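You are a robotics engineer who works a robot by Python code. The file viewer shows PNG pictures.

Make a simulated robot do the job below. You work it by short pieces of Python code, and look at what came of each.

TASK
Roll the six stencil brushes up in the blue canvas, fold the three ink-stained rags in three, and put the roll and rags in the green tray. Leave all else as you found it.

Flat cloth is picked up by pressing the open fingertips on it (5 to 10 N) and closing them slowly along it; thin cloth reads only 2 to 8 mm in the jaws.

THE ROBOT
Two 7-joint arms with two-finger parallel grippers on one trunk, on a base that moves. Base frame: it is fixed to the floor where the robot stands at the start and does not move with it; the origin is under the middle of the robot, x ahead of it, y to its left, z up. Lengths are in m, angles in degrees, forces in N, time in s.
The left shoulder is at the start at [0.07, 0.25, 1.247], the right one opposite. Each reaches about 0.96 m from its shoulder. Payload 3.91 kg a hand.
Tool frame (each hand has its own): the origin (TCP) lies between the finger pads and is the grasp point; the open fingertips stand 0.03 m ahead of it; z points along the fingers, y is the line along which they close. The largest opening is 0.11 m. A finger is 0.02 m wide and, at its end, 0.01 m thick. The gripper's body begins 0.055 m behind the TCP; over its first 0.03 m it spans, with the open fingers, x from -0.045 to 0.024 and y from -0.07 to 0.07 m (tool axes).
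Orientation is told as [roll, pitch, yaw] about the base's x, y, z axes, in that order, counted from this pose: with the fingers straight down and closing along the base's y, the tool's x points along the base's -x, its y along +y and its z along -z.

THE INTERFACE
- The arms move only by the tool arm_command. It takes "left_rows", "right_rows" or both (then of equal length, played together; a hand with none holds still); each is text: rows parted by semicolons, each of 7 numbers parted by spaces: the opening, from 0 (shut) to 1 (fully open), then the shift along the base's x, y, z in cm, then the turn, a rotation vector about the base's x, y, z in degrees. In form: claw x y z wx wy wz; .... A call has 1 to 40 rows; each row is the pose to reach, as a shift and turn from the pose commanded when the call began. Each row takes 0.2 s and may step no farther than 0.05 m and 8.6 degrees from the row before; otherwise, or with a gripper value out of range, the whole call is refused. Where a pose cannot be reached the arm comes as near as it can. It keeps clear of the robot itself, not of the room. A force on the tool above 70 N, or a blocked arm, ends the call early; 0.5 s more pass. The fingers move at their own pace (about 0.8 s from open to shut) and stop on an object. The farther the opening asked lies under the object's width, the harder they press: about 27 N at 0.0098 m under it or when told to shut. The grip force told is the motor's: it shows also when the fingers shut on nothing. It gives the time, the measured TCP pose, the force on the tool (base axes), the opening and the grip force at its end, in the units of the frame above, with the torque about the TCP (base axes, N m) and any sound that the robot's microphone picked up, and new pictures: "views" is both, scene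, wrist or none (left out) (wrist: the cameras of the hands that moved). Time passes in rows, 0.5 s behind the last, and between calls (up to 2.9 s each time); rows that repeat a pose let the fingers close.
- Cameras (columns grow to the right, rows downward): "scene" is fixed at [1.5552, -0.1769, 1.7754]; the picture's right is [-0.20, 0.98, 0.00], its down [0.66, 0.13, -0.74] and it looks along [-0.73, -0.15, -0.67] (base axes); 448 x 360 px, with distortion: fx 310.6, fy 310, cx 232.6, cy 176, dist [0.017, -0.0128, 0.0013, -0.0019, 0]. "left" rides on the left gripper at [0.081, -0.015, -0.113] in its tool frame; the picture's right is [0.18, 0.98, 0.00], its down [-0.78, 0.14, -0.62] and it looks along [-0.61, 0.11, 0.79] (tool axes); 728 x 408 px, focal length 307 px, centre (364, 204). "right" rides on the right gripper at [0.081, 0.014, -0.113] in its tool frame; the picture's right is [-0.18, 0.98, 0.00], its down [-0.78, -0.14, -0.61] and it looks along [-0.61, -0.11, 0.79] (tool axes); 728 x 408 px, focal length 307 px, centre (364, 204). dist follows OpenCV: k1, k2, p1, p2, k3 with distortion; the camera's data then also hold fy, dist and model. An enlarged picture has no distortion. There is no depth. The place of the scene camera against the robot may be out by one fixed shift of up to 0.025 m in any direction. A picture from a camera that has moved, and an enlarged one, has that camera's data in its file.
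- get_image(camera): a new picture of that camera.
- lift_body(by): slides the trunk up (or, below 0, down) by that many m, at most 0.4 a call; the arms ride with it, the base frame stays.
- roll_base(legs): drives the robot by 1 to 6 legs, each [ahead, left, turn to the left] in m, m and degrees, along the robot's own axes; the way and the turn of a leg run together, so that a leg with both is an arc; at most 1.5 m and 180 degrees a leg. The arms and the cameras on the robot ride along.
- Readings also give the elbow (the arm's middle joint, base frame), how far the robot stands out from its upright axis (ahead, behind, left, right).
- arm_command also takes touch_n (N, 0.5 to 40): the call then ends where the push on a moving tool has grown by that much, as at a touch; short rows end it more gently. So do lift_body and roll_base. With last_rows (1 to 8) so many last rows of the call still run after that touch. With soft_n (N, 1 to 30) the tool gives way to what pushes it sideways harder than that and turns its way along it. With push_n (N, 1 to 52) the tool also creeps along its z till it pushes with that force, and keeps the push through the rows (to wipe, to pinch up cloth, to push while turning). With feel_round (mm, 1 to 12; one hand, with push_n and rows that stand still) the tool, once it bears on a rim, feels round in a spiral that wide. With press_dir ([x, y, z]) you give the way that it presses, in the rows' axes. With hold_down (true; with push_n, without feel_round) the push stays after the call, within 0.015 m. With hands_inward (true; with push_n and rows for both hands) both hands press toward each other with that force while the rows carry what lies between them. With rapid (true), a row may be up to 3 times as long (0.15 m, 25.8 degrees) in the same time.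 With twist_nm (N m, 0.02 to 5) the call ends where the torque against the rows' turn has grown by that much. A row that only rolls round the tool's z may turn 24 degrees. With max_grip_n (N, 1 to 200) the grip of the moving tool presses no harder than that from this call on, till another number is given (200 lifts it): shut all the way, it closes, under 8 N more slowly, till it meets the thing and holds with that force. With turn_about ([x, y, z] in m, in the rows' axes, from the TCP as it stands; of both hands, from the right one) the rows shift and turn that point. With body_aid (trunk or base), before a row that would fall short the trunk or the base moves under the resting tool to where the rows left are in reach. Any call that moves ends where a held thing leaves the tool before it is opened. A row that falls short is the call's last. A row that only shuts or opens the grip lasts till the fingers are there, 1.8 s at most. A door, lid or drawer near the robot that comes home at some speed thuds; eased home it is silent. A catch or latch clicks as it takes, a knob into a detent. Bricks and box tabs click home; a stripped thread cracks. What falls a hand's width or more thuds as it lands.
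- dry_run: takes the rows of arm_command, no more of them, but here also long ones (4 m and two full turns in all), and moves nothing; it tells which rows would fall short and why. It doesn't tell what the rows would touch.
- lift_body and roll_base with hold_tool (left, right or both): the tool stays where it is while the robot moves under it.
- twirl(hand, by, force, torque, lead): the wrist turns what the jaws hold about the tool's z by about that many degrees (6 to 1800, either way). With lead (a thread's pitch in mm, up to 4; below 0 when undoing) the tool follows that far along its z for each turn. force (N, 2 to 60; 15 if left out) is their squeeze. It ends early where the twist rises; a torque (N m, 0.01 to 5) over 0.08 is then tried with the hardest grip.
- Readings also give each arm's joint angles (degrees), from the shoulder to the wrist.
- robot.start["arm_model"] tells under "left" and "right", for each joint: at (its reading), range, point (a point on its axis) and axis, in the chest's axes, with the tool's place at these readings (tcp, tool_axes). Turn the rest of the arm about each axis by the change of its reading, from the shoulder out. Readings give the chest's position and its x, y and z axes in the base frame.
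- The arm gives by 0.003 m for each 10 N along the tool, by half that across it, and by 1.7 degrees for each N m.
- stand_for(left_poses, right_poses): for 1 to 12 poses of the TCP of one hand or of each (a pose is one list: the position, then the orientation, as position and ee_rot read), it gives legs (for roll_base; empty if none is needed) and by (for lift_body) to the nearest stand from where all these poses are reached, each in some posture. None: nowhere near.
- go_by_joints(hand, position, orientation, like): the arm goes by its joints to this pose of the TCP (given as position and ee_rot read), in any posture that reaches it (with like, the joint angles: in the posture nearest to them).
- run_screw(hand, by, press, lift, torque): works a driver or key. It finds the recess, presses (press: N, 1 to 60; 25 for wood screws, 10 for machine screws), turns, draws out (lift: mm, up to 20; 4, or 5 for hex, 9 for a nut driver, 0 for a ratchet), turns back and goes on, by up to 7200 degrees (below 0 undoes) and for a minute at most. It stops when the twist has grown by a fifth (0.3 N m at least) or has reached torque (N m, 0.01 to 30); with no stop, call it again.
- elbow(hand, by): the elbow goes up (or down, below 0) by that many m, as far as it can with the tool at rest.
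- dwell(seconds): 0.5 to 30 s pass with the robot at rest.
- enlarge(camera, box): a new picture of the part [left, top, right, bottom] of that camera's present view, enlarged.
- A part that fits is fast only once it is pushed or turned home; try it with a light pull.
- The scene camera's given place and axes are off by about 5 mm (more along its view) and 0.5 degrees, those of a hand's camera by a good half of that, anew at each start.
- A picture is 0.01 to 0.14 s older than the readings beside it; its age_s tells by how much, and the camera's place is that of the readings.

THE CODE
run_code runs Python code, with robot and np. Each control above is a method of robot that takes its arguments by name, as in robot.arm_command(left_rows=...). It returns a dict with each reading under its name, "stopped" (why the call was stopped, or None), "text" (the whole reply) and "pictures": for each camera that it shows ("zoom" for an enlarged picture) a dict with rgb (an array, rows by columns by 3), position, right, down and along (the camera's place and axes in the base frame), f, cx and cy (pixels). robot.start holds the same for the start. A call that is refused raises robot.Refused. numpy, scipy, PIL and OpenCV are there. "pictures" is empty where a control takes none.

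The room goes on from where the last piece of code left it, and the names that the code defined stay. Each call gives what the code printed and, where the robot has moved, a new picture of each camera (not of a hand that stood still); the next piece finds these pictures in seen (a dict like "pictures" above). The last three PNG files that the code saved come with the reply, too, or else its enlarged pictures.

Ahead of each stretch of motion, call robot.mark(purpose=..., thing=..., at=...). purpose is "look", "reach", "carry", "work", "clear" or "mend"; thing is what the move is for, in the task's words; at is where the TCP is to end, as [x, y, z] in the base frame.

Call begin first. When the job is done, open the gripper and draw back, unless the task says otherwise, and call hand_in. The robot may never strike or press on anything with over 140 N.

Request:
begin()

```text
The code runs in /workdir/runs/start0.
time: 0.0
left_position: [0.501, -0.0562, 1.3977]
left_ee_rot: [-0.2, 0.3, 0.4]
left_force: [0.0, 0.0, 0.0]
left_torque: [0.0, 0.0, 0.0]
left_opening: 0.1098
left_gripper_force: 0.1
left_joint angles: [135.1, 7.5, -99.3, 77.5, -45.6, 97.3, -110.4]
left_elbow: [0.3542, 0.283, 1.5279]
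right_position: [0.4003, -0.4209, 1.3888]
right_ee_rot: [-0.2, 0.4, -0.1]
right_force: [0.0, 0.0, 0.0]
right_torque: [0.0, 0.0, 0.0]
right_opening: 0.1098
right_gripper_force: 0.0
right_joint angles: [4.3, 126.4, 22.8, 105.9, -46.6, 102.2, -153.1]
right_elbow: [0.07, -0.5669, 1.4918]
trunk travel left (down, up): [-0.682, 0.258]
robot x, y, heading: [-0.0006, 0.001, -0.1]
stands out: [0.55, 0.29, 0.35, 0.66]
chest position: [0.0037, -0.002, 1.2471]
chest axes: [[1.0, 0.0001, -0.0029], [-0.0001, 1.0, 0.0017], [0.0029, -0.0017, 1.0]]
at 0 s; pictures: scene, right, left
```

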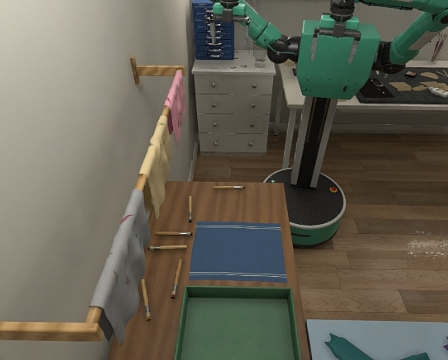

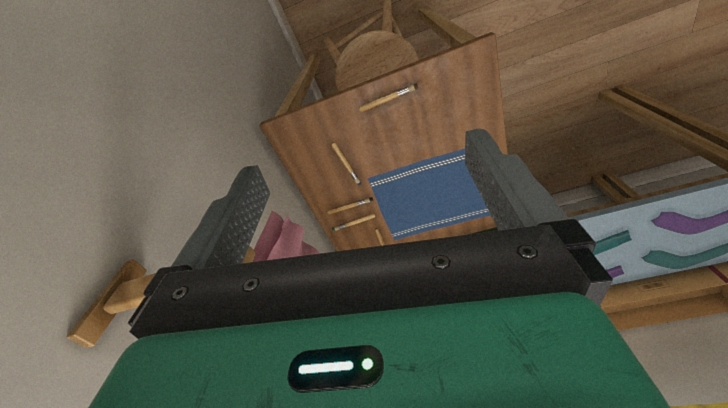

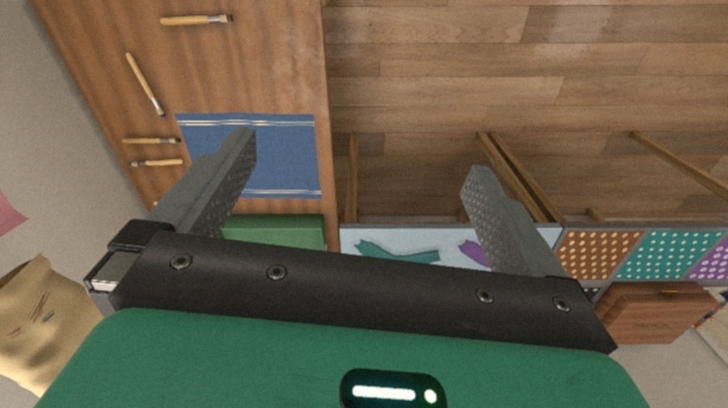

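```python
import json
from PIL import Image
print(robot.start.keys())
for k,p in robot.start['pictures'].items():
    print(k,{a:(b if a!='rgb' else b.shape) for a,b in p.items()})
print(robot.start['arm_model'])
r=robot.enlarge(camera='scene',box=[80,160,320,360])
print(r['text'])
Image.fromarray(r['pictures']['zoom']['rgb']).save('a.png')
r=robot.enlarge(camera='scene',box=[60,50,220,210])
Image.fromarray(r['pictures']['zoom']['rgb']).save('b.png')
r=robot.enlarge(camera='scene',box=[50,170,230,360])
Image.fromarray(r['pictures']['zoom']['rgb']).save('c.png')
print({a:(b if a!='rgb' else b.shape) for a,b in r['pictures']['zoom'].items()})
```

```text
dict_keys(['stopped', 'text', 'time', 'left_position', 'left_ee_rot', 'left_force', 'left_torque', 'left_opening', 'left_gripper_force', 'left_joint angles', 'left_elbow', 'right_position', 'right_ee_rot', 'right_force', 'right_torque', 'right_opening', 'right_gripper_force', 'right_joint angles', 'right_elbow', 'trunk travel left (down, up)', 'robot x, y, heading', 'stands out', 'chest position', 'chest axes', 'pictures', 'arm_model'])
scene {'position': array([ 1.5552, -0.1769,  1.7754]), 'right': array([-0.1983,  0.9801,  0.    ]), 'down': array([ 0.6551,  0.1326, -0.7438]), 'along': array([-0.7291, -0.1475, -0.6684]), 'f': 310.6, 'cx': 232.6, 'cy': 176.0, 'fy': 310.0, 'dist': array([ 0.017 , -0.0128,  0.0013, -0.0019,  0.    ]), 'model': 'radial', 'age_s': 0.048, 'rgb': (360, 448, 3)}
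right {'position': array([ 0.3208, -0.4052,  1.5018]), 'right': array([ 0.1796,  0.9837, -0.0043]), 'down': array([ 0.7792, -0.1396,  0.6109]), 'along': array([ 0.6004, -0.1131, -0.7917]), 'f': 307.0, 'cx': 364.0, 'cy': 204.0, 'age_s': 0.046, 'rgb': (408, 728, 3)}
left {'position': array([ 0.4214, -0.0712,  1.5113]), 'right': array([-0.1848,  0.9828, -0.0024]), 'down': array([0.7772, 0.1476, 0.6117]), 'along': array([ 0.6015,  0.1112, -0.7911]), 'f': 307.0, 'cx': 364.0, 'cy': 204.0, 'age_s': 0.031, 'rgb': (408, 728, 3)}
{'left': {'at': [135.08, 7.54, -99.32, 77.49, -45.63, 97.28, -110.4], 'range': [[-66.0, 170.0], [-23.0, 147.0], [-147.0, 147.0], [2.0, 144.0], [-164.0, 164.0], [-115.0, 115.0], [-172.0, 172.0]], 'point': [[0.0664, 0.1765, 0.0002], [0.0664, 0.2521, 0.0001], [0.1502, 0.268, 0.0846], [0.3497, 0.2855, 0.2812], [0.4042, 0.1826, 0.3107], [0.4929, -0.0504, 0.3441], [0.4929, -0.0508, 0.2891]], 'axis': [[0.0, -1.0, 0.0017], [-0.7102, 0.0012, 0.704], [-0.6979, -0.1325, -0.7038], [0.6858, 0.1593, -0.7101], [-0.3524, 0.9264, -0.1325], [0.9348, 0.3553, -0.0023], [0.0, 0.0063, 1.0]], 'slides': [False, False, False, False, False, False, False], 'tcp': [0.4928, -0.0516, 0.1541], 'tool_axes': [[-1.0, -0.0072, 0.0001], [-0.0072, 1.0, -0.0063], [0.0, -0.0063, -1.0]]}, 'right': {'at': [4.35, 126.42, 22.83, 105.9, -46.62, 102.16, -153.13], 'range': [[-66.0, 170.0], [-23.0, 147.0], [-147.0, 147.0], [2.0, 144.0], [-164.0, 164.0], [-115.0, 115.0], [-172.0, 172.0]], 'point': [[0.0664, -0.1723, 0.0008], [0.0664, -0.2479, 0.0009], [0.0608, -0.3444, 0.0721], [0.0656, -0.5648, 0.2459], [0.173, -0.5266, 0.2838], [0.3926, -0.4153, 0.3357], [0.3925, -0.4157, 0.2807]], 'axis': [[0.0, -1.0, 0.0017], [-0.9969, -0.0001, -0.0787], [-0.0467, -0.8037, 0.5932], [-0.4451, 0.5484, 0.7079], [0.8729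, 0.4423, 0.2061], [-0.4511, 0.8925, -0.0048], [-0.0019, -0.0063, -1.0]], 'slides': [False, False, False, False, False, False, False], 'tcp': [0.3922, -0.4165, 0.1457], 'tool_axes': [[-1.0, 0.001, 0.0019], [0.001, 1.0, -0.0063], [-0.0019, -0.0063, -1.0]]}}
1.80 times; it has an f, cx and cy of its own
{'position': array([ 1.5552, -0.1769,  1.7754]), 'right': array([-0.1983,  0.9801,  0.    ]), 'down': array([ 0.6551,  0.1326, -0.7438]), 'along': array([-0.7291, -0.1475, -0.6684]), 'f': 588.3, 'cx': 397.8, 'cy': 11.5, 'age_s': 0.048, 'rgb': (358, 448, 3)}
at 0 s; pictures: a.png, b.png, c.png
```

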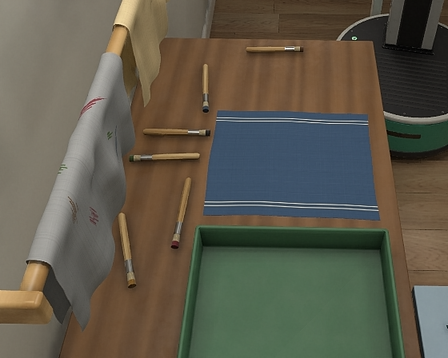

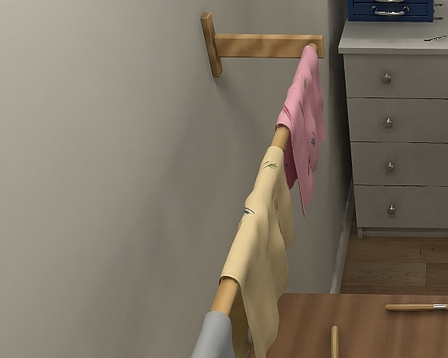

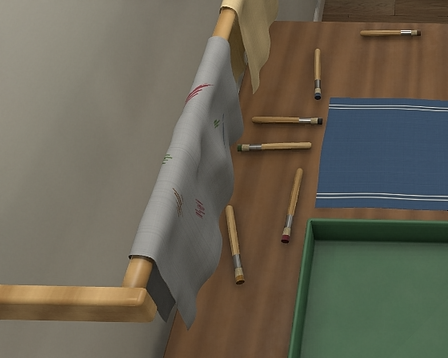

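```python
import cv2
from scipy.spatial.transform import Rotation as Rot
np.set_printoptions(precision=4,suppress=True,linewidth=160)
def ray(p,uv):
    u,v=uv
    if 'dist' in p:
        K=np.array([[p['f'],0,p['cx']],[0,p.get('fy',p['f']),p['cy']],[0,0,1]])
        x,y=cv2.undistortPoints(np.array([[[u,v]]],float),K,np.array(p['dist']))[0,0]
    else:
        x,y=(u-p['cx'])/p['f'],(v-p['cy'])/p['f']
    d=np.array(p['along'])+x*np.array(p['right'])+y*np.array(p['down'])
    return np.array(p['position']),d/np.linalg.norm(d)
def onz(p,uv,z):
    o,d=ray(p,uv); return o+d*(z-o[2])/d[2]
def tri(*obs):
    A=np.zeros((3,3));b=np.zeros(3);rs=[]
    for p,uv in obs:
        o,d=ray(p,uv);M=np.eye(3)-np.outer(d,d);A+=M;b+=M@o;rs.append((o,M))
    X=np.linalg.solve(A,b)
    return X,[round(float(np.linalg.norm(M@(X-o))),4) for o,M in rs]
def proj(p,X):
    X=np.atleast_2d(X)-np.array(p['position'])
    z=X@np.array(p['along']);x=X@np.array(p['right'])/z;y=X@np.array(p['down'])/z
    if 'dist' in p:
        k1,k2,p1,p2,k3=p['dist'];r2=x*x+y*y;f=1+k1*r2+k2*r2**2+k3*r2**3
        x,y=x*f+2*p1*x*y+p2*(r2+2*x*x),y*f+p1*(r2+2*y*y)+2*p2*x*y
    return np.stack([p['cx']+p['f']*x,p['cy']+p.get('fy',p['f'])*y],1)
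def zoom(cam,box,name=None):
    p=robot.enlarge(camera=cam,box=box)['pictures']['zoom']
    if name: Image.fromarray(p['rgb']).save(name)
    return p
P0=robot.start['pictures']
zr=zoom('right',[300,70,520,260],'a.png')
zl=zoom('left',[100,0,360,260],'b.png')
zs=zoom('scene',[140,175,300,300],'c.png')
for z in (zr,zl,zs): print(z['rgb'].shape,z['f'],z['cx'],z['cy'])
```

```text
(408, 728, 3) 659.2 265.2 287.7
(408, 728, 3) 481.7 571.2 320.1
(358, 448, 3) 871.0 258.8 7.1
at 0 s; pictures: a.png, b.png, c.png
```

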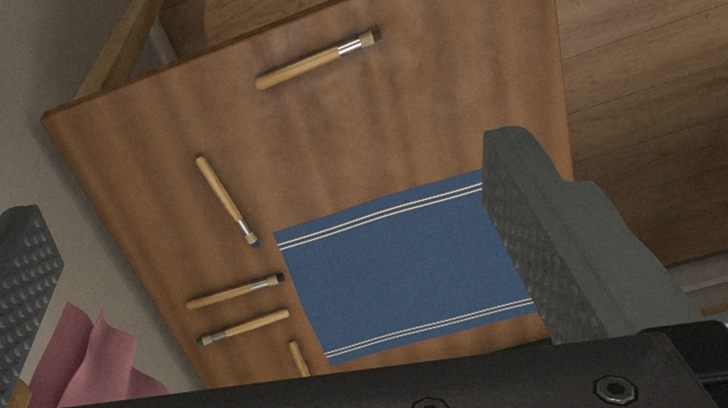

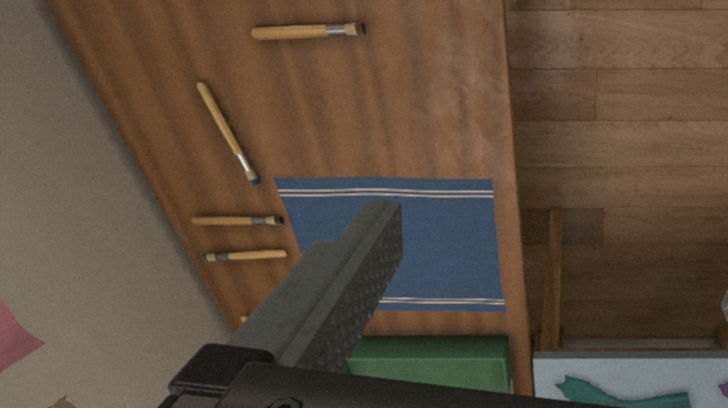

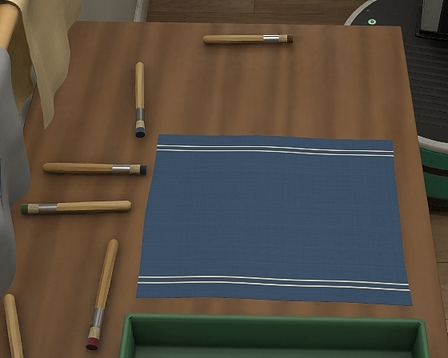

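```python
pts={'cA':[(zr,(274,232)),(zl,(275,177)),(zs,(159,135))],
'cB':[(zl,(492,179)),(zs,(393,141))],
'cC':[(zl,(505,311)),(zs,(412,305))],
'cD':[(zr,(331,366)),(zs,(136,297))],
'b1h':[(zr,(256,85)),(zl,(251,34)),(zs,(203,40))],
'b1t':[(zr,(380,35)),(zl,(365,29)),(zs,(293,38))],
'b2h':[(zr,(198,156)),(zl,(199,82)),(zs,(140,62))],
'b2t':[(zr,(256,246)),(zl,(257,183)),(zs,(141,137))],
'b3h':[(zr,(187,305)),(zl,(191,221)),(zs,(43,168))],
'b3t':[(zr,(284,277)),(zl,(284,220)),(zs,(147,170))],
'b4h':[(zr,(289,313)),(zl,(287,254)),(zs,(131,205))],
'b4t':[(zr,(197,343)),(zl,(203,258)),(zs,(21,209))],
'b5h':[(zr,(293,341)),(zs,(113,239))],
'tc1':[(P0['right'],(496,34)),(zs,(401,27))],
}
for k,o in pts.items():
    print(k,*tri(*o), tri(*o[:2])[0])
```

```text
cA [ 0.7807 -0.4789  0.7842] [0.003, 0.0064, 0.0046] [ 0.7915 -0.4827  0.7654]
cB [ 0.7232 -0.1439  0.7866] [0.0028, 0.0028] [ 0.7232 -0.1439  0.7866]
cC [ 0.9756 -0.0984  0.7845] [0.0031, 0.0031] [ 0.9756 -0.0984  0.7845]
cD [ 1.0316 -0.4377  0.7827] [0.001, 0.001] [ 1.0316 -0.4377  0.7827]
b1h [ 0.5821 -0.465   0.7938] [0.0024, 0.0033, 0.0015] [ 0.5851 -0.4672  0.7848]
b1t [ 0.5505 -0.3235  0.7936] [0.0046, 0.0055, 0.0027] [ 0.5566 -0.3256  0.7722]
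b2h [ 0.6536 -0.5475  0.7961] [0.0032, 0.0053, 0.0031] [ 0.66   -0.5525  0.7808]
b2t [ 0.7935 -0.5039  0.79  ] [0.0033, 0.0053, 0.0027] [ 0.8044 -0.5093  0.7719]
b3h [ 0.8763 -0.6193  0.7927] [0.0056, 0.0067, 0.0037] [ 0.8872 -0.6254  0.7771]
b3t [ 0.8502 -0.4757  0.7906] [0.0042, 0.008, 0.0047] [ 0.8675 -0.4817  0.7651]
b4h [ 0.9125 -0.479   0.7937] [0.0048, 0.0079, 0.0045] [ 0.9314 -0.4851  0.769 ]
b4t [ 0.9473 -0.6214  0.7929] [0.0052, 0.0076, 0.0046] [ 0.9649 -0.6306  0.7709]
b5h [ 0.9633 -0.4874  0.7919] [0.003, 0.003] [ 0.9633 -0.4874  0.7919]
tc1 [ 0.4765 -0.1569  0.7838] [0.0026, 0.0026] [ 0.4765 -0.1569  0.7838]
at 0 s; pictures: none, as the robot has not moved
```

```python
def big(p,name,s=2):
    im=Image.fromarray(p['rgb']);im.resize((im.width*s,im.height*s),Image.LANCZOS).save(name)
big(P0['scene'],'a.png',3)
big(P0['left'],'b.png',2)
big(P0['right'],'c.png',2)
```

```text
at 0 s; pictures: a.png, b.png, c.png
```

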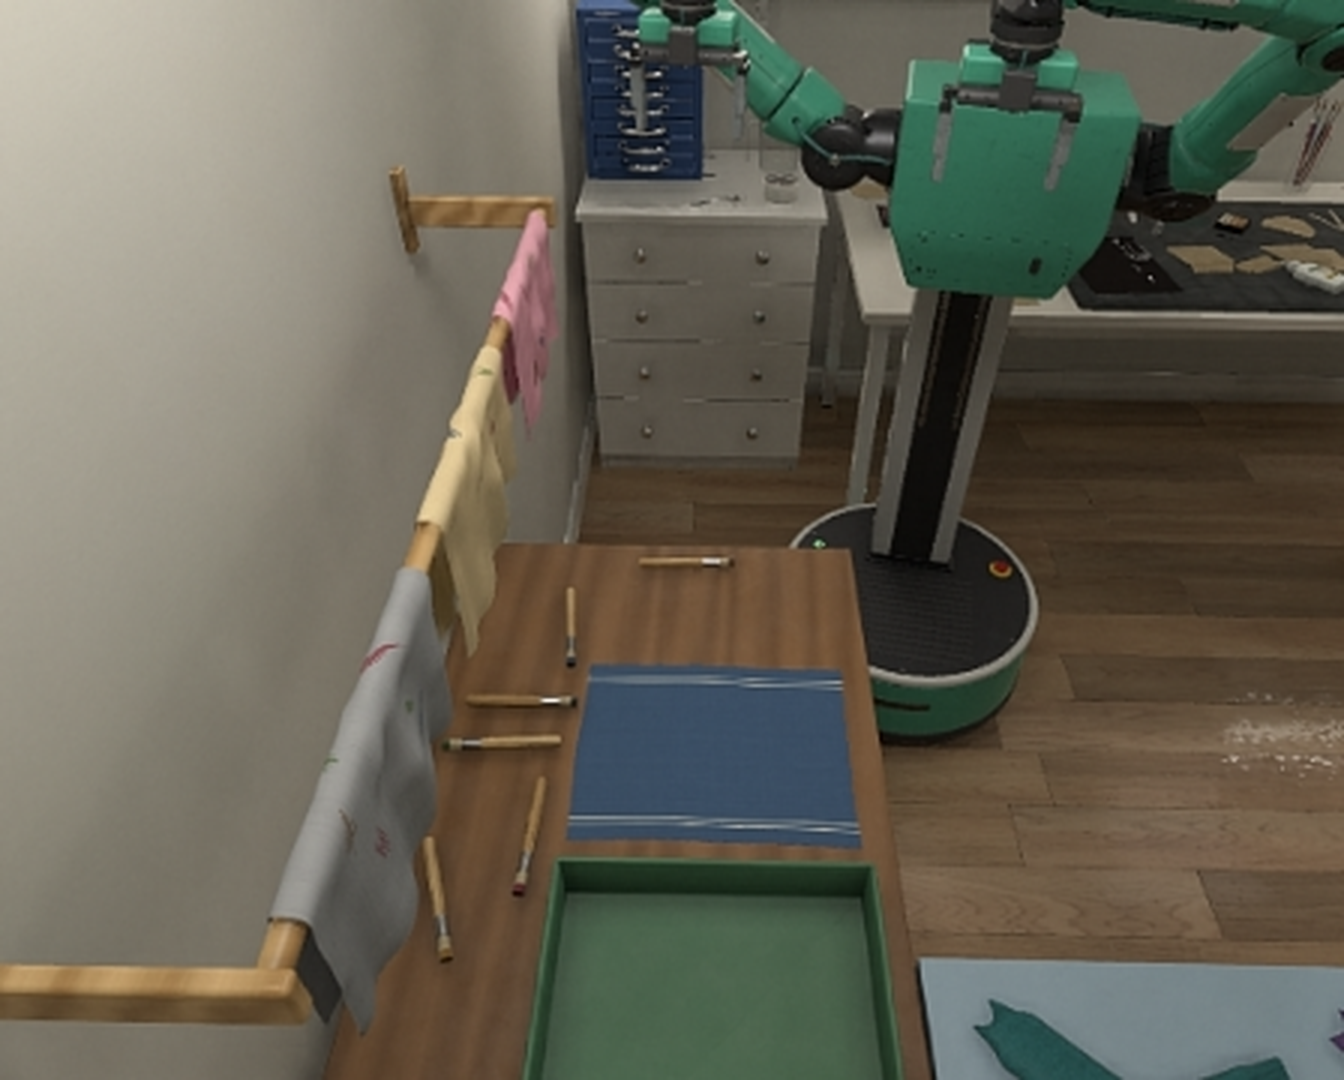

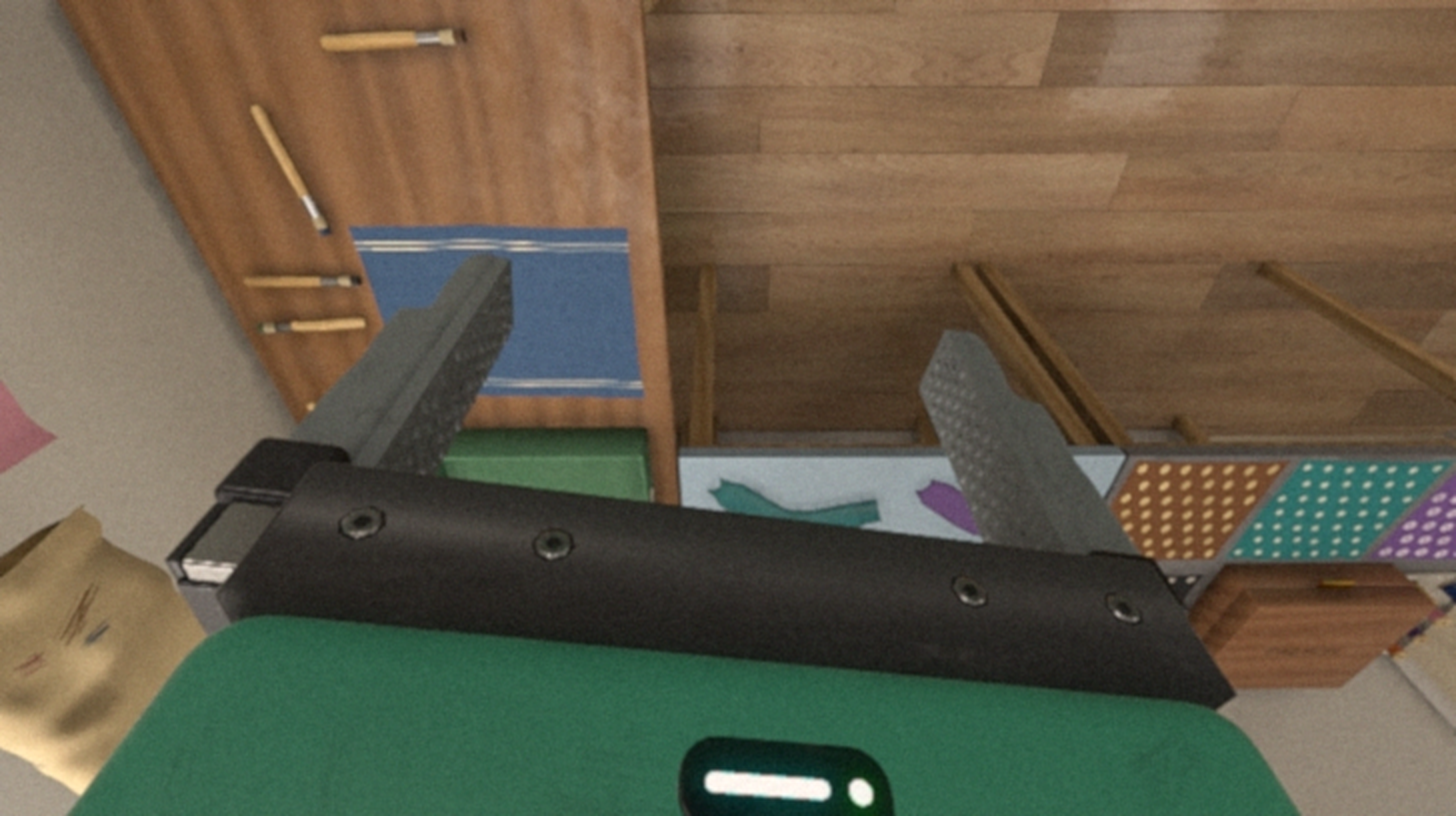

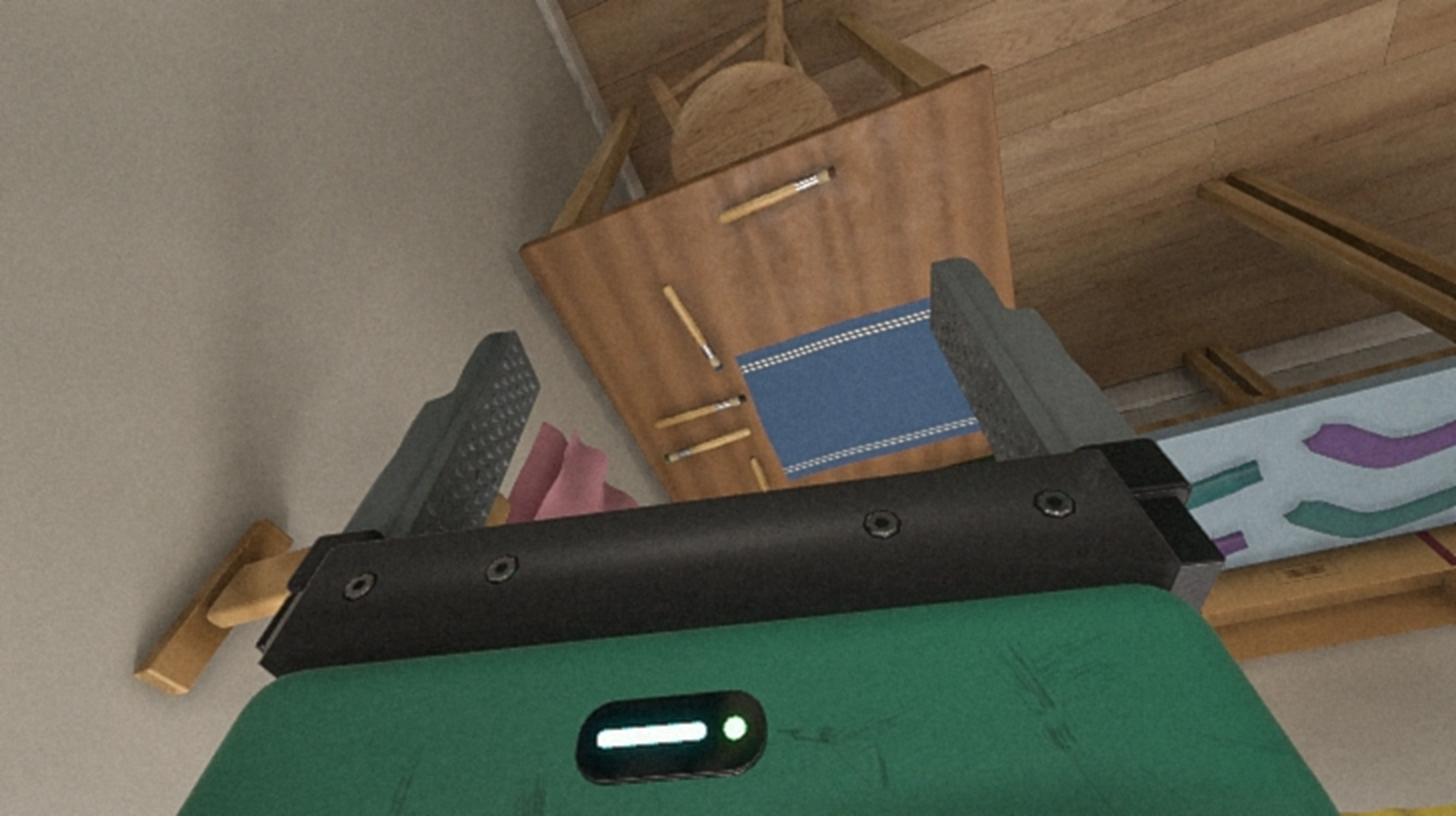

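```python
S=P0['scene'];L=P0['left'];R=P0['right']
ZT=0.778
a=onz(R,(262,123),ZT);b=onz(R,(496,34),ZT);print(a,b,np.degrees(np.arctan2(*(b-a)[1::-1]))-90)
a=onz(S,(850/3,550/3),ZT);b=onz(S,(918/3,960/3),ZT);print(a,b,np.degrees(np.arctan2(*(b-a)[1::-1])))
a=onz(L,(320,0),ZT);b=onz(L,(339,250),ZT);print(a,b,np.degrees(np.arctan2(*(b-a)[1::-1])))
TH=np.radians(10.8)
U=np.array([np.cos(TH),np.sin(TH),0]);V=np.array([-np.sin(TH),np.cos(TH),0]);Z=np.array([0,0,1.])
RT=np.stack([U,V,Z],1)
def toT(X): return np.asarray(X)@RT
def toB(X): return RT@np.asarray(X,float)
for k,o in pts.items(): print(k,toT(tri(*o)[0]))
print('table corners',toT(onz(R,(262,123),ZT)),toT(onz(R,(496,34),ZT)),toT(onz(S,(918/3,960/3),ZT)),toT(onz(S,(325/3,1075/3),ZT)))
print('tray near-left top',toT(tri((S,(875/3,863/3)),(L,(648/2,458/2)))[0]),tri((S,(875/3,863/3)),(L,(648/2,458/2)))[1])
for z in (0.82,0.83):
  print([toT(onz(S,np.array(p)/3,z)) for p in [(556,857),(875,863),(524,1078),(902,1078)]])
print('2nd table corner',toT(tri((S,(919/3,959/3)),(L,(679/2,452/2)))[0]))
print('legs',toT(onz(L,(708/2,268/2),0)),toT(onz(L,(962/2,268/2),0)),toT(onz(R,(842/2,15/2),0)))
print('bracket',tri((S,(398/3,168/3)),(R,(160/2,680/2))), toT(tri((S,(398/3,168/3)),(R,(160/2,680/2)))[0]))
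print('pink corner',tri((S,(530/3,435/3)),(L,(55/2,437/2))),toT(tri((S,(530/3,435/3)),(L,(55/2,437/2)))[0]))
print('pink corner',tri((S,(530/3,435/3)),(R,(637/2,506/2))))
print('white spill',toT(onz(S,(1290/3,735/3),0)))
print('base front',toT(onz(S,(910/3,740/3),0.02)))
```

```text
[ 0.5758 -0.7119  0.778 ] [ 0.4782 -0.1576  0.778 ] 9.981762504401232
[ 0.4705 -0.1539  0.778 ] [ 1.0892 -0.034   0.778 ] 10.969466375555195
[ 0.4897 -0.1494  0.778 ] [ 1.1901 -0.0153  0.778 ] 10.840436049082157
cA [ 0.6771 -0.6167  0.7842]
cB [ 0.6834 -0.2769  0.7866]
cC [ 0.9399 -0.2795  0.7845]
cD [ 0.9313 -0.6232  0.7827]
b1h [ 0.4847 -0.5659  0.7938]
b1t [ 0.4802 -0.4209  0.7936]
b2h [ 0.5394 -0.6603  0.7961]
b2t [ 0.685  -0.6436  0.79  ]
b3h [ 0.7447 -0.7725  0.7927]
b3t [ 0.746  -0.6266  0.7906]
b4h [ 0.8066 -0.6415  0.7937]
b4t [ 0.814  -0.7879  0.7929]
b5h [ 0.8549 -0.6593  0.7919]
tc1 [ 0.4387 -0.2434  0.7838]
table corners [ 0.4322 -0.8071  0.778 ] [ 0.4402 -0.2444  0.778 ] [ 1.0635 -0.2375  0.778 ] [ 1.1777 -0.827   0.778 ]
tray near-left top [ 0.9978 -0.2755  0.8537] [0.0082, 0.0082]
[array([ 0.9742, -0.6263,  0.82  ]), array([ 0.9777, -0.2769,  0.82  ]), array([ 1.1923, -0.6281,  0.82  ]), array([ 1.189 , -0.2795,  0.82  ])]
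[array([ 0.9796, -0.6247,  0.83  ]), array([ 0.9832, -0.2788,  0.83  ]), array([ 1.1955, -0.6264,  0.83  ]), array([ 1.1922, -0.2815,  0.83  ])]
2nd table corner [ 1.0605 -0.2331  0.7727]
legs [ 1.101  -0.2072 -0.    ] [1.102 0.464 0.   ] [ 0.4453 -0.2922  0.    ]
bracket (array([ 0.5532, -0.7329,  1.3532]), [0.0069, 0.0069]) [ 0.4061 -0.8236  1.3532]
pink corner (array([ 0.7976, -0.5082,  1.1754]), [0.0083, 0.0083]) [ 0.6882 -0.6486  1.1754]
pink corner (array([ 0.7085, -0.5572,  1.1144]), [0.0047, 0.0047])
white spill [0.2093 0.8726 0.    ]
base front [ 0.249 -0.002  0.02 ]
at 0 s; pictures: none, as the robot has not moved
```

```python
def onv(p,uv,v):
    o,d=ray(p,uv);o=toT(o);d=toT(d);return o+d*(v-o[1])/d[1]
def onu(p,uv,u):
    o,d=ray(p,uv);o=toT(o);d=toT(d);return o+d*(u-o[0])/d[0]
print('wall far',onv(S,(407/3,210/3),-0.83),onv(S,(398/3,168/3),-0.83),onv(S,(411/3,250/3),-0.83))
for z in (1.27,1.29,1.31):
    print(z,[toT(onz(S,np.array(p)/3,z)) for p in [(537,212),(500,320),(490,348),(428,525),(413,570),(288,925),(275,975)]])
z1=zoom('scene',[130,55,200,150],'a.png')
z2=zoom('scene',[115,110,200,225],'b.png')
z3=zoom('right',[60,190,340,350],'c.png')
```

```text
wall far [ 0.3955 -0.83    1.3047] [ 0.395  -0.83    1.3554] [ 0.4129 -0.83    1.2614]
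1.27 [array([ 0.3177, -0.6872,  1.27  ]), array([ 0.5981, -0.6882,  1.27  ]), array([ 0.6558, -0.6888,  1.27  ]), array([ 0.9307, -0.6906,  1.27  ]), array([ 0.9829, -0.6902,  1.27  ]), array([ 1.2601, -0.6918,  1.27  ]), array([ 1.2867, -0.6896,  1.27  ])]
1.29 [array([ 0.3643, -0.6784,  1.29  ]), array([ 0.6336, -0.6794,  1.29  ]), array([ 0.689, -0.68 ,  1.29 ]), array([ 0.953 , -0.6816,  1.29  ]), array([ 1.0032, -0.6813,  1.29  ]), array([ 1.2694, -0.6829,  1.29  ]), array([ 1.2949, -0.6807,  1.29  ])]
1.31 [array([ 0.4109, -0.6696,  1.31  ]), array([ 0.6691, -0.6706,  1.31  ]), array([ 0.7222, -0.6711,  1.31  ]), array([ 0.9754, -0.6727,  1.31  ]), array([ 1.0234, -0.6724,  1.31  ]), array([ 1.2786, -0.6739,  1.31  ]), array([ 1.3032, -0.6718,  1.31  ])]
at 0 s; pictures: a.png, b.png, c.png
```

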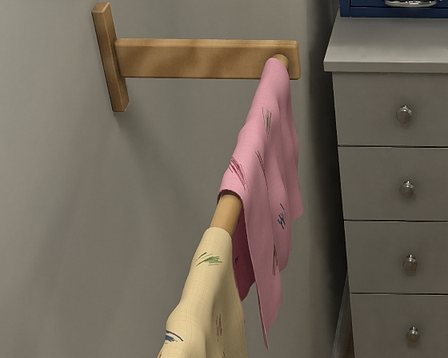

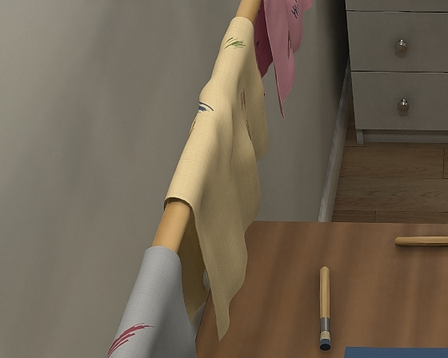

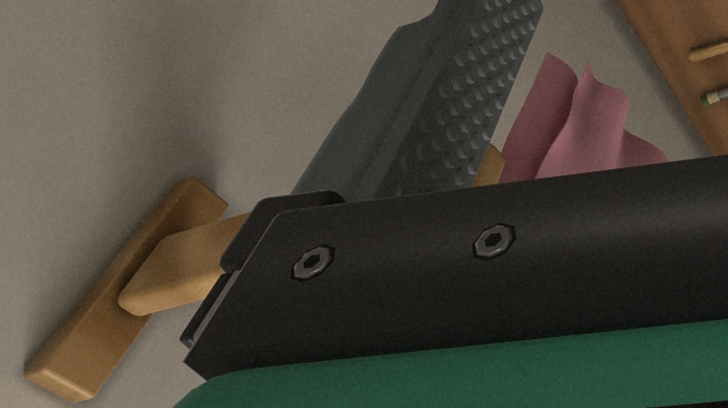

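```python
from scipy.optimize import least_squares
AM=robot.start['arm_model']
def fk(h,q,full=False):
    m=AM[h];Rm=np.eye(3);t=np.zeros(3);P=[]
    for i in range(7):
        p=np.array(m['point'][i]);a=np.array(m['axis'][i]);a=a/np.linalg.norm(a)
        P.append(Rm@p+t)
        Ri=Rot.from_rotvec(a*np.radians(q[i]-m['at'][i])).as_matrix()
        t=Rm@(p-Ri@p)+t;Rm=Rm@Ri
    X=Rm@np.array(m['tcp'])+t;Q=Rm@np.array(m['tool_axes']).T
    return (X,Q,np.array(P)) if full else (X,Q)
R0=np.diag([-1.,1,-1])
def e2R(e): return Rot.from_euler('xyz',e,degrees=True).as_matrix()@R0
def R2e(M): return Rot.from_matrix(M@R0).as_euler('xyz',degrees=True)
def tool(z,x):
    "tool axes (given in table axes) -> base matrix"
    z=np.array(z,float);z/=np.linalg.norm(z);x=np.array(x,float);x-=z*(x@z);x/=np.linalg.norm(x)
    return RT@np.stack([x,np.cross(z,x),z],1)
def ik(h,X,Q,q0,w=0.002):
    rg=np.array(AM[h]['range']);mid=rg.mean(1);hw=(rg[:,1]-rg[:,0])/2
    def f(q):
        x,r=fk(h,q)
        return np.r_[x-X,0.3*Rot.from_matrix(r@Q.T).as_rotvec(),w*((q-mid)/hw)**3,w*(q-q0)/200]
    s=least_squares(f,np.clip(q0,rg[:,0]+1,rg[:,1]-1),bounds=(rg[:,0],rg[:,1]))
    return s.x,np.linalg.norm(s.fun[:6])
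def chest(u,v,zc,hd=-90):
    return toB([u,v,zc]),Rot.from_euler('z',hd+np.degrees(TH),degrees=True).as_matrix()
def test(h,C,XT,Q,q0):
    q,e=ik(h,C[1].T@(toB(XT)-C[0]),C[1].T@Q,q0)
    P=fk(h,q,True)[2];return q,e,toT(C[1]@P[3]+C[0])
C=chest(0.74,0.04,1.15)
ql=np.array(robot.start['left_joint angles']);qr=np.array(robot.start['right_joint angles'])
D=[0,0,-1]
for name,X,x in [('b3',[.745,-.70,.81],[0,1,0]),('b4',[.81,-.71,.81],[0,1,0]),('b5',[.91,-.66,.81],[1,0,0]),('b6',[1.02,-.75,.81],[1,0,0]),('b5',[.91,-.66,.81],[-1,0,0]),('pl',[.81,-.36,.81],[1,0,0]),('pl',[.81,-.36,.81],[-1,0,0]),('tray',[1.25,-.45,.82],[1,0,0]),('colA',[.67,-.5,.81],[1,0,0])]:
    q,e,el=test('left',C,X,tool(D,x),ql);print('L',name,x,q.round(),round(e,4),el)
for name,X,x in [('b1',[.48,-.5,.81],[0,1,0]),('b2',[.61,-.65,.81],[-1,0,0]),('b3',[.745,-.70,.81],[0,1,0]),('pl',[.81,-.36,.81],[-1,0,0]),('pl',[.81,-.36,.81],[1,0,0]),('tray',[1.03,-.45,.82],[-1,0,0]),('tray',[1.03,-.35,.82],[-1,0,0])]:
    q,e,el=test('right',C,X,tool(D,x),qr);print('R',name,x,q.round(),round(e,4),el)
print(toT(onz(S,(428/3,838/3),.79)),toT(onz(S,(446/3,962/3),.79)),toT(onz(S,(542/3,777/3),.79)),toT(onz(S,(518/3,895/3),.79)))
```

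```text
L b3 [0, 1, 0] [  81.    0. -100.   42.  -89.   77. -137.] 0.0 [ 0.9737 -0.4211  1.0847]
L b4 [0, 1, 0] [  82.    7. -100.   47.  -88.   76. -140.] 0.0 [ 1.024  -0.4209  1.0887]
L b5 [1, 0, 0] [ 107.   16. -147.   96. -104.   34. -172.] 0.1351 [ 1.0897 -0.4013  1.2517]
L b6 [1, 0, 0] [ 103.   24. -147.   86. -116.   30. -172.] 0.19 [ 1.146  -0.3899  1.2177]
L b5 [-1, 0, 0] [  83.   25. -102.   69.  -90.   74.  -45.] 0.0 [ 1.1457 -0.3933  1.1032]
L pl [1, 0, 0] [  93.   25. -119.  122. -103.   65. -170.] 0.0 [ 1.1432 -0.3972  1.1576]
L pl [-1, 0, 0] [  82.   29. -107.  122. -108.   77.    6.] 0.0 [ 1.1684 -0.3813  1.092 ]
L tray [1, 0, 0] [ 103.   62. -147.  119. -138.   53. -172.] 0.195 [ 1.3402 -0.2223  1.1797]
L colA [1, 0, 0] [  99.    1. -124.   94.  -90.   55. -172.] 0.0511 [ 0.9792 -0.4234  1.2015]
R b1 [0, 1, 0] [ -66.  147.   30.  106.  -77.   41. -124.] 0.0017 [ 0.2828 -0.3446  1.275 ]
R b2 [-1, 0, 0] [ -66.  147.   37.  111. -112.   34. -172.] 0.182 [ 0.2845 -0.345   1.2767]
R b3 [0, 1, 0] [ -66.  147.   48.  101.  -74.   42. -123.] 0.2438 [ 0.2869 -0.3454  1.2797]
R pl [-1, 0, 0] [ -66.  147.   52.  133.  -96.   43. -172.] 0.1999 [ 0.2876 -0.3454  1.2808]
R pl [1, 0, 0] [-66. 147.  52. 132. -92.  43.   3.] 0.1993 [ 0.2876 -0.3454  1.2808]
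R tray [-1, 0, 0] [ -66.  147.   60.  128.  -93.   38. -172.] 0.3826 [ 0.289  -0.3452  1.2833]
R tray [-1, 0, 0] [ -66.  147.   61.  133.  -89.   39. -172.] 0.375 [ 0.2891 -0.3451  1.2837]
[ 0.9355 -0.7813  0.79  ] [ 1.0752 -0.7305  0.79  ] [ 0.8538 -0.6616  0.79  ] [ 1.0027 -0.6673  0.79  ]
at 0 s; pictures: none, as the robot has not moved
```

```python
def pitchQ(a,xs):
    "a: 0 down, 90 pointing at wall(-v), 135 up; xs: +1 camera at +u"
    a=np.radians(a);return tool([0,-np.sin(a),-np.cos(a)],[xs,0,0])
def path(h,C,seq,q0):
    q=q0
    for name,X,Q in seq:
        q,e,el=test(h,C,X,Q,q);print('  ',h,name,q.round(),round(e,4),el.round(2))
for h,u,q0s in [('left',0.9,[[82,29,-107,100,-100,77,0],[82,29,-107,100,80,-77,0]]),('right',0.7,[[82,29,107,100,100,77,0],[82,29,107,100,-80,-77,0]])]:
  for q0 in q0s:
    for xs in (1,-1):
        print(h,q0,xs)
        seq=[('down',[u,-.45,.82],pitchQ(0,xs)),('-45',[u,-.45,.82],pitchQ(-45,xs)),('0',[u,-.45,.82],pitchQ(0,xs)),('45',[u,-.45,.82],pitchQ(45,xs)),('70',[u,-.5,1.0],pitchQ(70,xs)),('90',[u,-.55,1.1],pitchQ(90,xs)),('110',[u,-.6,1.12],pitchQ(110,xs)),('135',[u,-.65,1.17],pitchQ(135,xs))]
        path(h,C,seq,np.array(q0,float))
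```

```text
left [82, 29, -107, 100, -100, 77, 0] 1
   left down [  71.   42.  -90.  114. -108.   85.  162.] 0.0 [ 1.24 -0.32  1.05]
   left -45 [  85.   29. -112.   84.  -56.   93.  140.] 0.0 [ 1.17 -0.38  1.11]
   left 0 [  75.   42.  -94.  114. -106.   82.  163.] 0.0 [ 1.24 -0.33  1.07]
   left 45 [  52.   46.  -82.  130. -164.   85.  172.] 0.02 [ 1.27 -0.26  0.97]
   left 70 [  72.   48.  -80.  137. -164.   90.  172.] 0.0399 [ 1.27 -0.3   1.07]
   left 90 [  89.   48.  -84.  132. -164.   84.  172.] 0.0756 [ 1.28 -0.31  1.15]
   left 110 [  98.   48.  -89.  125. -164.   75.  172.] 0.1569 [ 1.27 -0.31  1.19]
   left 135 [ 109.   46.  -93.  117. -164.   66.  172.] 0.2528 [ 1.27 -0.3   1.24]
left [82, 29, -107, 100, -100, 77, 0] -1
   left down [  81.   41. -102.  114. -103.   77.  -15.] 0.0 [ 1.24 -0.34  1.1 ]
   left -45 [  82.   30. -108.   84.  -58.   95.  -39.] 0.0 [ 1.17 -0.38  1.1 ]
   left 0 [  81.   41. -101.  114. -103.   77.  -15.] 0.0 [ 1.24 -0.34  1.1 ]
   left 45 [  82.   41. -119.  130. -164.   79.   20.] 0.0001 [ 1.24 -0.34  1.1 ]
   left 70 [ 125.   22. -147.  137. -164.   81.   51.] 0.0002 [ 1.13 -0.34  1.35]
   left 90 [ 135.   17. -147.  132. -164.   86.   54.] 0.0234 [ 1.1  -0.31  1.41]
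   left 110 [ 130.    8. -147.  121. -164.  100.   59.] 0.07 [ 1.03 -0.34  1.39]
   left 135 [ 127.    1. -147.  106. -164.  112.   63.] 0.1225 [ 0.99 -0.36  1.38]
left [82, 29, -107, 100, 80, -77, 0] 1
   left down [ 79.  42. -99. 114.  76. -79. -16.] 0.0 [ 1.24 -0.33  1.09]
   left -45 [  79.   31. -103.   84.  118.  -98.  -38.] 0.0 [ 1.18 -0.37  1.08]
   left 0 [ 78.  42. -98. 114.  75. -79. -16.] 0.0 [ 1.24 -0.33  1.08]
   left 45 [ 54.  46. -88. 130.  11. -85.  -2.] 0.0 [ 1.27 -0.26  0.98]
   left 70 [ 57.  45. -72. 137.   0. -91. -13.] 0.0 [ 1.26 -0.28  0.99]
   left 90 [ 49.  38. -54. 132. -15. -80. -26.] 0.0 [ 1.23 -0.28  0.95]
   left 110 [ 41.  33. -48. 121. -40. -60. -19.] 0.0 [ 1.2  -0.26  0.9 ]
   left 135 [ 48.  30. -51. 103. -76. -52.  11.] 0.0 [ 1.18 -0.3   0.92]
left [82, 29, -107, 100, 80, -77, 0] -1
   left down [ 68.  42. -86. 114.  71. -87. 162.] 0.0 [ 1.24 -0.32  1.04]
   left -45 [  81.   30. -106.   84.  120.  -97.  141.] 0.0 [ 1.18 -0.38  1.09]
   left 0 [ 71.  42. -89. 114.  72. -85. 162.] 0.0 [ 1.24 -0.32  1.05]
   left 45 [  6.  21. -32. 130.  -5. -87. 128.] 0.0 [ 1.13 -0.08  0.78]
   left 70 [ 15.  10. -24. 137. -14. -83. 113.] 0.0 [ 1.05 -0.15  0.77]
   left 90 [ 24.   9. -23. 132. -18. -68. 114.] 0.0 [ 1.05 -0.21  0.8 ]
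   left 110 [ 22.   5. -19. 121. -32. -37. 122.] 0.0 [ 1.02 -0.19  0.79]
   left 135 [ 27. -12.  -4. 103.  -4.   5.  81.] 0.0 [ 0.91 -0.22  0.81]
right [82, 29, 107, 100, 100, 77, 0] 1
   right down [108. -23. 147. 114. 102.  62. 172.] 0.2523 [ 0.64 -0.38  1.25]
   right -45 [106. -23. 147. 117.  83.  66. 172.] 0.336 [ 0.64 -0.39  1.24]
   right 0 [108. -23. 147. 114. 102.  62. 172.] 0.2523 [ 0.64 -0.38  1.25]
   right 45 [103. -23. 147. 125. 144.  84. 138.] 0.2529 [ 0.64 -0.39  1.22]
   right 70 [125. -23. 147. 137. 147.  96. 130.] 0.2527 [ 0.64 -0.34  1.35]
   right 90 [130. -23. 147. 128. 155.  99. 129.] 0.2532 [ 0.64 -0.32  1.38]
   right 110 [125. -23. 147. 113. 164. 102. 126.] 0.2501 [ 0.64 -0.34  1.35]
   right 135 [125. -23. 147.  99. 164. 105. 117.] 0.2619 [ 0.64 -0.34  1.35]
right [82, 29, 107, 100, 100, 77, 0] -1
   right down [103. -23. 147.  82.  69.  66.  46.] 0.2285 [ 0.64 -0.39  1.22]
   right -45 [ 80. -23. 147.  28.  43. 113.  97.] 0.122 [ 0.64 -0.39  1.07]
   right 0 [103. -23. 147.  82.  69.  66.  46.] 0.2285 [ 0.64 -0.39  1.22]
   right 45 [103. -23. 147. 125. 144.  84. -42.] 0.2529 [ 0.64 -0.39  1.22]
   right 70 [125. -23. 147. 137. 147.  96. -50.] 0.2527 [ 0.64 -0.34  1.35]
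   right 90 [130. -23. 147. 128. 155.  99. -51.] 0.2532 [ 0.64 -0.32  1.38]
   right 110 [125. -23. 147. 113. 164. 102. -54.] 0.2501 [ 0.64 -0.34  1.35]
   right 135 [125. -23. 147.  99. 164. 105. -63.] 0.262 [ 0.64 -0.34  1.35]
right [82, 29, 107, 100, -80, -77, 0] 1
   right down [ 103.  -23.  147.   82. -111.  -66.   46.] 0.2284 [ 0.64 -0.39  1.22]
   right -45 [  80.  -23.  147.   28. -137. -113.   97.] 0.1221 [ 0.64 -0.39  1.07]
   right 0 [ 103.  -23.  147.   82. -111.  -66.   46.] 0.2284 [ 0.64 -0.39  1.22]
   right 45 [103. -23. 147. 125. -36. -84. -42.] 0.2529 [ 0.64 -0.39  1.22]
   right 70 [125. -23. 147. 137. -33. -96. -50.] 0.2527 [ 0.64 -0.34  1.35]
   right 90 [130. -23. 147. 129. -25. -99. -51.] 0.2532 [ 0.64 -0.32  1.38]
   right 110 [ 117.  -23.  147.  106.   -2. -105.  -56.] 0.2439 [ 0.64 -0.37  1.3 ]
   right 135 [  96.  -23.  147.   54.   30. -100.  -80.] 0.1942 [ 0.64 -0.4   1.18]
right [82, 29, 107, 100, -80, -77, 0] -1
   right down [109. -23. 147. 114. -78. -62. 172.] 0.2523 [ 0.64 -0.38  1.25]
   right -45 [106. -23. 147. 117. -98. -66. 172.] 0.3361 [ 0.64 -0.39  1.24]
   right 0 [109. -23. 147. 114. -78. -62. 172.] 0.2523 [ 0.64 -0.38  1.25]
   right 45 [103. -23. 147. 125. -36. -84. 138.] 0.253 [ 0.64 -0.39  1.22]
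   right 70 [125. -23. 147. 137. -33. -96. 130.] 0.2528 [ 0.64 -0.34  1.35]
   right 90 [130. -23. 147. 129. -25. -99. 129.] 0.2533 [ 0.64 -0.32  1.38]
   right 110 [ 117.  -23.  147.  106.   -2. -105.  124.] 0.244 [ 0.64 -0.37  1.3 ]
   right 135 [  96.  -23.  147.   54.   30. -100.  100.] 0.1943 [ 0.64 -0.4   1.17]
at 0 s; pictures: none, as the robot has not moved
```

```python
q0=np.array([79,42,-99,114,76,-79,-16.])
for cv,zc in [(0.04,1.15),(0.04,1.25)]:
  C=chest(0.74,cv,zc);print(cv,zc)
  for h,u,xs in [('left',0.9,1),('right',0.72,-1)]:
    seq=[('down',[u,-.35,.82],pitchQ(0,xs)),('-45',[u,-.35,.82],pitchQ(-45,xs)),('45',[u,-.35,.82],pitchQ(45,xs)),('0',[u,-.6,.82],pitchQ(0,xs)),('-45',[u,-.6,.82],pitchQ(-45,xs)),('45',[u,-.6,.82],pitchQ(45,xs)),('70',[u,-.5,1.0],pitchQ(70,xs)),('90',[u,-.55,1.1],pitchQ(90,xs)),('110',[u,-.6,1.12],pitchQ(110,xs)),('135',[u,-.65,1.17],pitchQ(135,xs))]
    path(h,C,seq,q0)
  for name,X,x in [('b4',[.81,-.71,.81],[0,1,0]),('b5',[.92,-.66,.81],[1,0,0]),('b6',[1.0,-.755,.81],[1,0.3,0]),('tray',[1.25,-.45,.82],[1,0,0])]:
    q,e,el=test('left',C,X,tool(D,x),q0);print('L',name,x,q.round(),round(e,4),el)
  for name,X,x in [('b1',[.48,-.5,.81],[0,1,0]),('b2',[.61,-.65,.81],[-1,0,0]),('b3',[.745,-.70,.81],[0,1,0]),('pl',[.81,-.36,.81],[-1,0,0]),('tray',[1.03,-.45,.82],[-1,0,0]),('tray',[1.03,-.35,.82],[-1,0,0])]:
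    q,e,el=test('right',C,X,tool(D,x),q0);print('R',name,x,q.round(),round(e,4),el)
```

```text
0.04 1.15
   left down [  75.   45. -100.  130.   69.  -81.   -3.] 0.0 [ 1.26 -0.31  1.07]
   left -45 [  75.   38. -101.  104.  115.  -92.  -26.] 0.0 [ 1.22 -0.34  1.06]
   left 45 [ 39.  47. -85. 142.  -2. -95.  -4.] 0.0 [ 1.27 -0.21  0.93]
   left 0 [ 73.  31. -85.  84.  76. -85. -37.] 0.0 [ 1.18 -0.36  1.05]
   left -45 [  78.   11. -101.   38.  114. -112.  -61.] 0.0 [ 1.05 -0.41  1.06]
   left 45 [ 58.  39. -80. 107.  20. -71. -15.] 0.0 [ 1.23 -0.3   0.98]
   left 70 [ 53.  44. -68. 137.  -1. -91. -16.] 0.0 [ 1.26 -0.27  0.98]
   left 90 [ 46.  37. -51. 132. -16. -80. -29.] 0.0 [ 1.22 -0.27  0.93]
   left 110 [ 40.  32. -46. 121. -40. -58. -21.] 0.0 [ 1.19 -0.26  0.89]
   left 135 [ 47.  30. -50. 103. -76. -51.  11.] 0.0 [ 1.18 -0.3   0.92]
   right down [  79.   22. -103.  120.   73.  -80.   10.] 0.0 [ 0.36 -0.4   1.08]
   right -45 [ 73.  20. -98.  95. 116. -90. -17.] 0.0 [ 0.37 -0.39  1.04]
   right 45 [  75.   14. -117.  131.   21. -104.   34.] 0.0 [ 0.41 -0.4   1.04]
   right 0 [ 77.  15. -92.  76.  80. -82. -28.] 0.0 [ 0.41 -0.41  1.07]
   right -45 [  76.  -10. -101.   15.  115. -115.  -62.] 0.0004 [ 0.58 -0.4   1.05]
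   right 45 [ 64.  21. -87.  99.  20. -79.  -7.] 0.0 [ 0.36 -0.37  0.98]
   right 70 [ 34.  10. -53. 127. -23. -96. -42.] 0.0 [ 0.44 -0.26  0.83]
   right 90 [ 40.   8. -49. 122. -32. -82. -44.] 0.0 [ 0.45 -0.29  0.85]
   right 110 [ 43.  13. -53. 112. -49. -64. -26.] 0.0 [ 0.42 -0.31  0.87]
   right 135 [ 54.  15. -60.  95. -77. -59.   4.] 0.0 [ 0.41 -0.35  0.93]
L b4 [0, 1, 0] [ 77.   8. -88.  47.  80. -81.  39.] 0.0 [ 1.026  -0.4152  1.0601]
L b5 [1, 0, 0] [ 77.  27. -92.  70.  82. -79. -46.] 0.0 [ 1.1558 -0.3831  1.0704]
L b6 [1, 0.3, 0] [ 76.  18. -84.  36.  81. -81. -55.] 0.0 [ 1.0969 -0.4029  1.0626]
L tray [1, 0, 0] [ 65.  78. -83. 102.  81. -75. -65.] 0.0 [ 1.38   -0.118   1.1106]
R b1 [0, 1, 0] [ 73.  51. -92. 106.  76. -79.  56.] 0.0 [ 0.1914 -0.2802  1.0759]
R b2 [-1, 0, 0] [ 78.  23. -92.  70.  82. -79. -42.] 0.0 [ 0.3524 -0.3931  1.0703]
R b3 [0, 1, 0] [ 76.  -0. -88.  41.  79. -81.  42.] 0.0 [ 0.5147 -0.4156  1.059 ]
R pl [-1, 0, 0] [  78.    9. -102.  108.   75.  -80.   12.] 0.0 [ 0.4498 -0.4158  1.0669]
R tray [-1, 0, 0] [ 72. -23. -90.  57.  72. -86. -10.] 0.0023 [ 0.6667 -0.3688  1.0379]
R tray [-1, 0, 0] [ 73. -22. -96.  73.  75. -86.   6.] 0.0 [ 0.6614 -0.3726  1.0415]
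0.04 1.25
   left down [ 60.  44. -97. 121.  56. -78.  -8.] 0.0 [ 1.25 -0.29  1.1 ]
   left -45 [  64.   35. -100.   94.  106.  -90.  -32.] 0.0 [ 1.2  -0.33  1.1 ]
   left 45 [ 21.  45. -77. 130. -15. -82.  -7.] 0.0 [ 1.26 -0.14  0.97]
   left 0 [ 60.  28. -77.  77.  64. -82. -42.] 0.0 [ 1.16 -0.34  1.07]
   left -45 [  66.   -3.  -77.    8.   81. -113.  -78.] 0.0016 [ 0.95 -0.39  1.1 ]
   left 45 [ 34.  32. -60.  98.   6. -65. -28.] 0.0 [ 1.19 -0.23  0.97]
   left 70 [ 17.  32. -44. 130. -19. -74. -34.] 0.0 [ 1.19 -0.14  0.92]
   left 90 [ 21.  27. -38. 128. -30. -62. -36.] 0.0 [ 1.16 -0.17  0.92]
   left 110 [ 24.  26. -40. 115. -58. -46. -14.] 0.0 [ 1.16 -0.19  0.92]
   left 135 [ 39.  28. -52.  97. -91. -54.  24.] 0.0 [ 1.17 -0.27  0.98]
   right down [  64.   22. -102.  112.   59.  -80.    5.] 0.0 [ 0.36 -0.37  1.09]
   right -45 [ 62.  18. -98.  86. 107. -89. -23.] 0.0 [ 0.39 -0.37  1.07]
   right 45 [ 14.  21. -71. 120. -23. -91. -19.] 0.0 [ 0.37 -0.13  0.88]
   right 0 [ 60.  11. -77.  68.  60. -85. -36.] 0.0 [ 0.43 -0.37  1.06]
   right -45 [  66.  -14.  -72.    6.   79. -110.  -69.] 0.0254 [ 0.61 -0.38  1.1 ]
   right 45 [ 42.  17. -71.  89.   3. -72. -19.] 0.0 [ 0.39 -0.29  0.97]
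   right 70 [ 22.  12. -55. 121. -31. -82. -37.] 0.0 [ 0.42 -0.19  0.89]
   right 90 [ 29.  11. -52. 118. -42. -72. -35.] 0.0 [ 0.43 -0.23  0.91]
   right 110 [ 34.  14. -56. 106. -63. -60. -14.] 0.0 [ 0.41 -0.26  0.94]
   right 135 [ 47.  15. -63.  88. -89. -63.  15.] 0.0 [ 0.41 -0.32  0.99]
L b4 [0, 1, 0] [ 68.   1. -83.  33.  73. -75.  32.] 0.0 [ 0.9824 -0.3987  1.1027]
L b5 [1, 0, 0] [ 67.  23. -88.  61.  75. -74. -51.] 0.0 [ 1.13   -0.3741  1.1069]
L b6 [1, 0.3, 0] [ 69.   6. -76.  12.  74. -73. -68.] 0.0003 [ 1.0156 -0.4029  1.1157]
L tray [1, 0, 0] [ 55.  73. -83.  95.  77. -65. -66.] 0.0 [ 1.3686 -0.139   1.1728]
R b1 [0, 1, 0] [ 60.  48. -88.  98.  67. -74.  53.] 0.0 [ 0.209  -0.2734  1.112 ]
R b2 [-1, 0, 0] [ 67.  19. -89.  62.  74. -74. -46.] 0.0 [ 0.3773 -0.3815  1.1053]
R b3 [0, 1, 0] [ 68.  -8. -83.  24.  72. -74.  33.] 0.0001 [ 0.5679 -0.3923  1.1065]
R pl [-1, 0, 0] [  64.    9. -102.  100.   61.  -80.    6.] 0.0 [ 0.4472 -0.3822  1.0724]
R tray [-1, 0, 0] [ 60. -23. -90.  51.  61. -81. -14.] 0.0122 [ 0.6666 -0.3398  1.0726]
R tray [-1, 0, 0] [ 58. -22. -95.  65.  60. -84.  -0.] 0.0 [ 0.6628 -0.3324  1.0568]
at 0 s; pictures: none, as the robot has not moved
```

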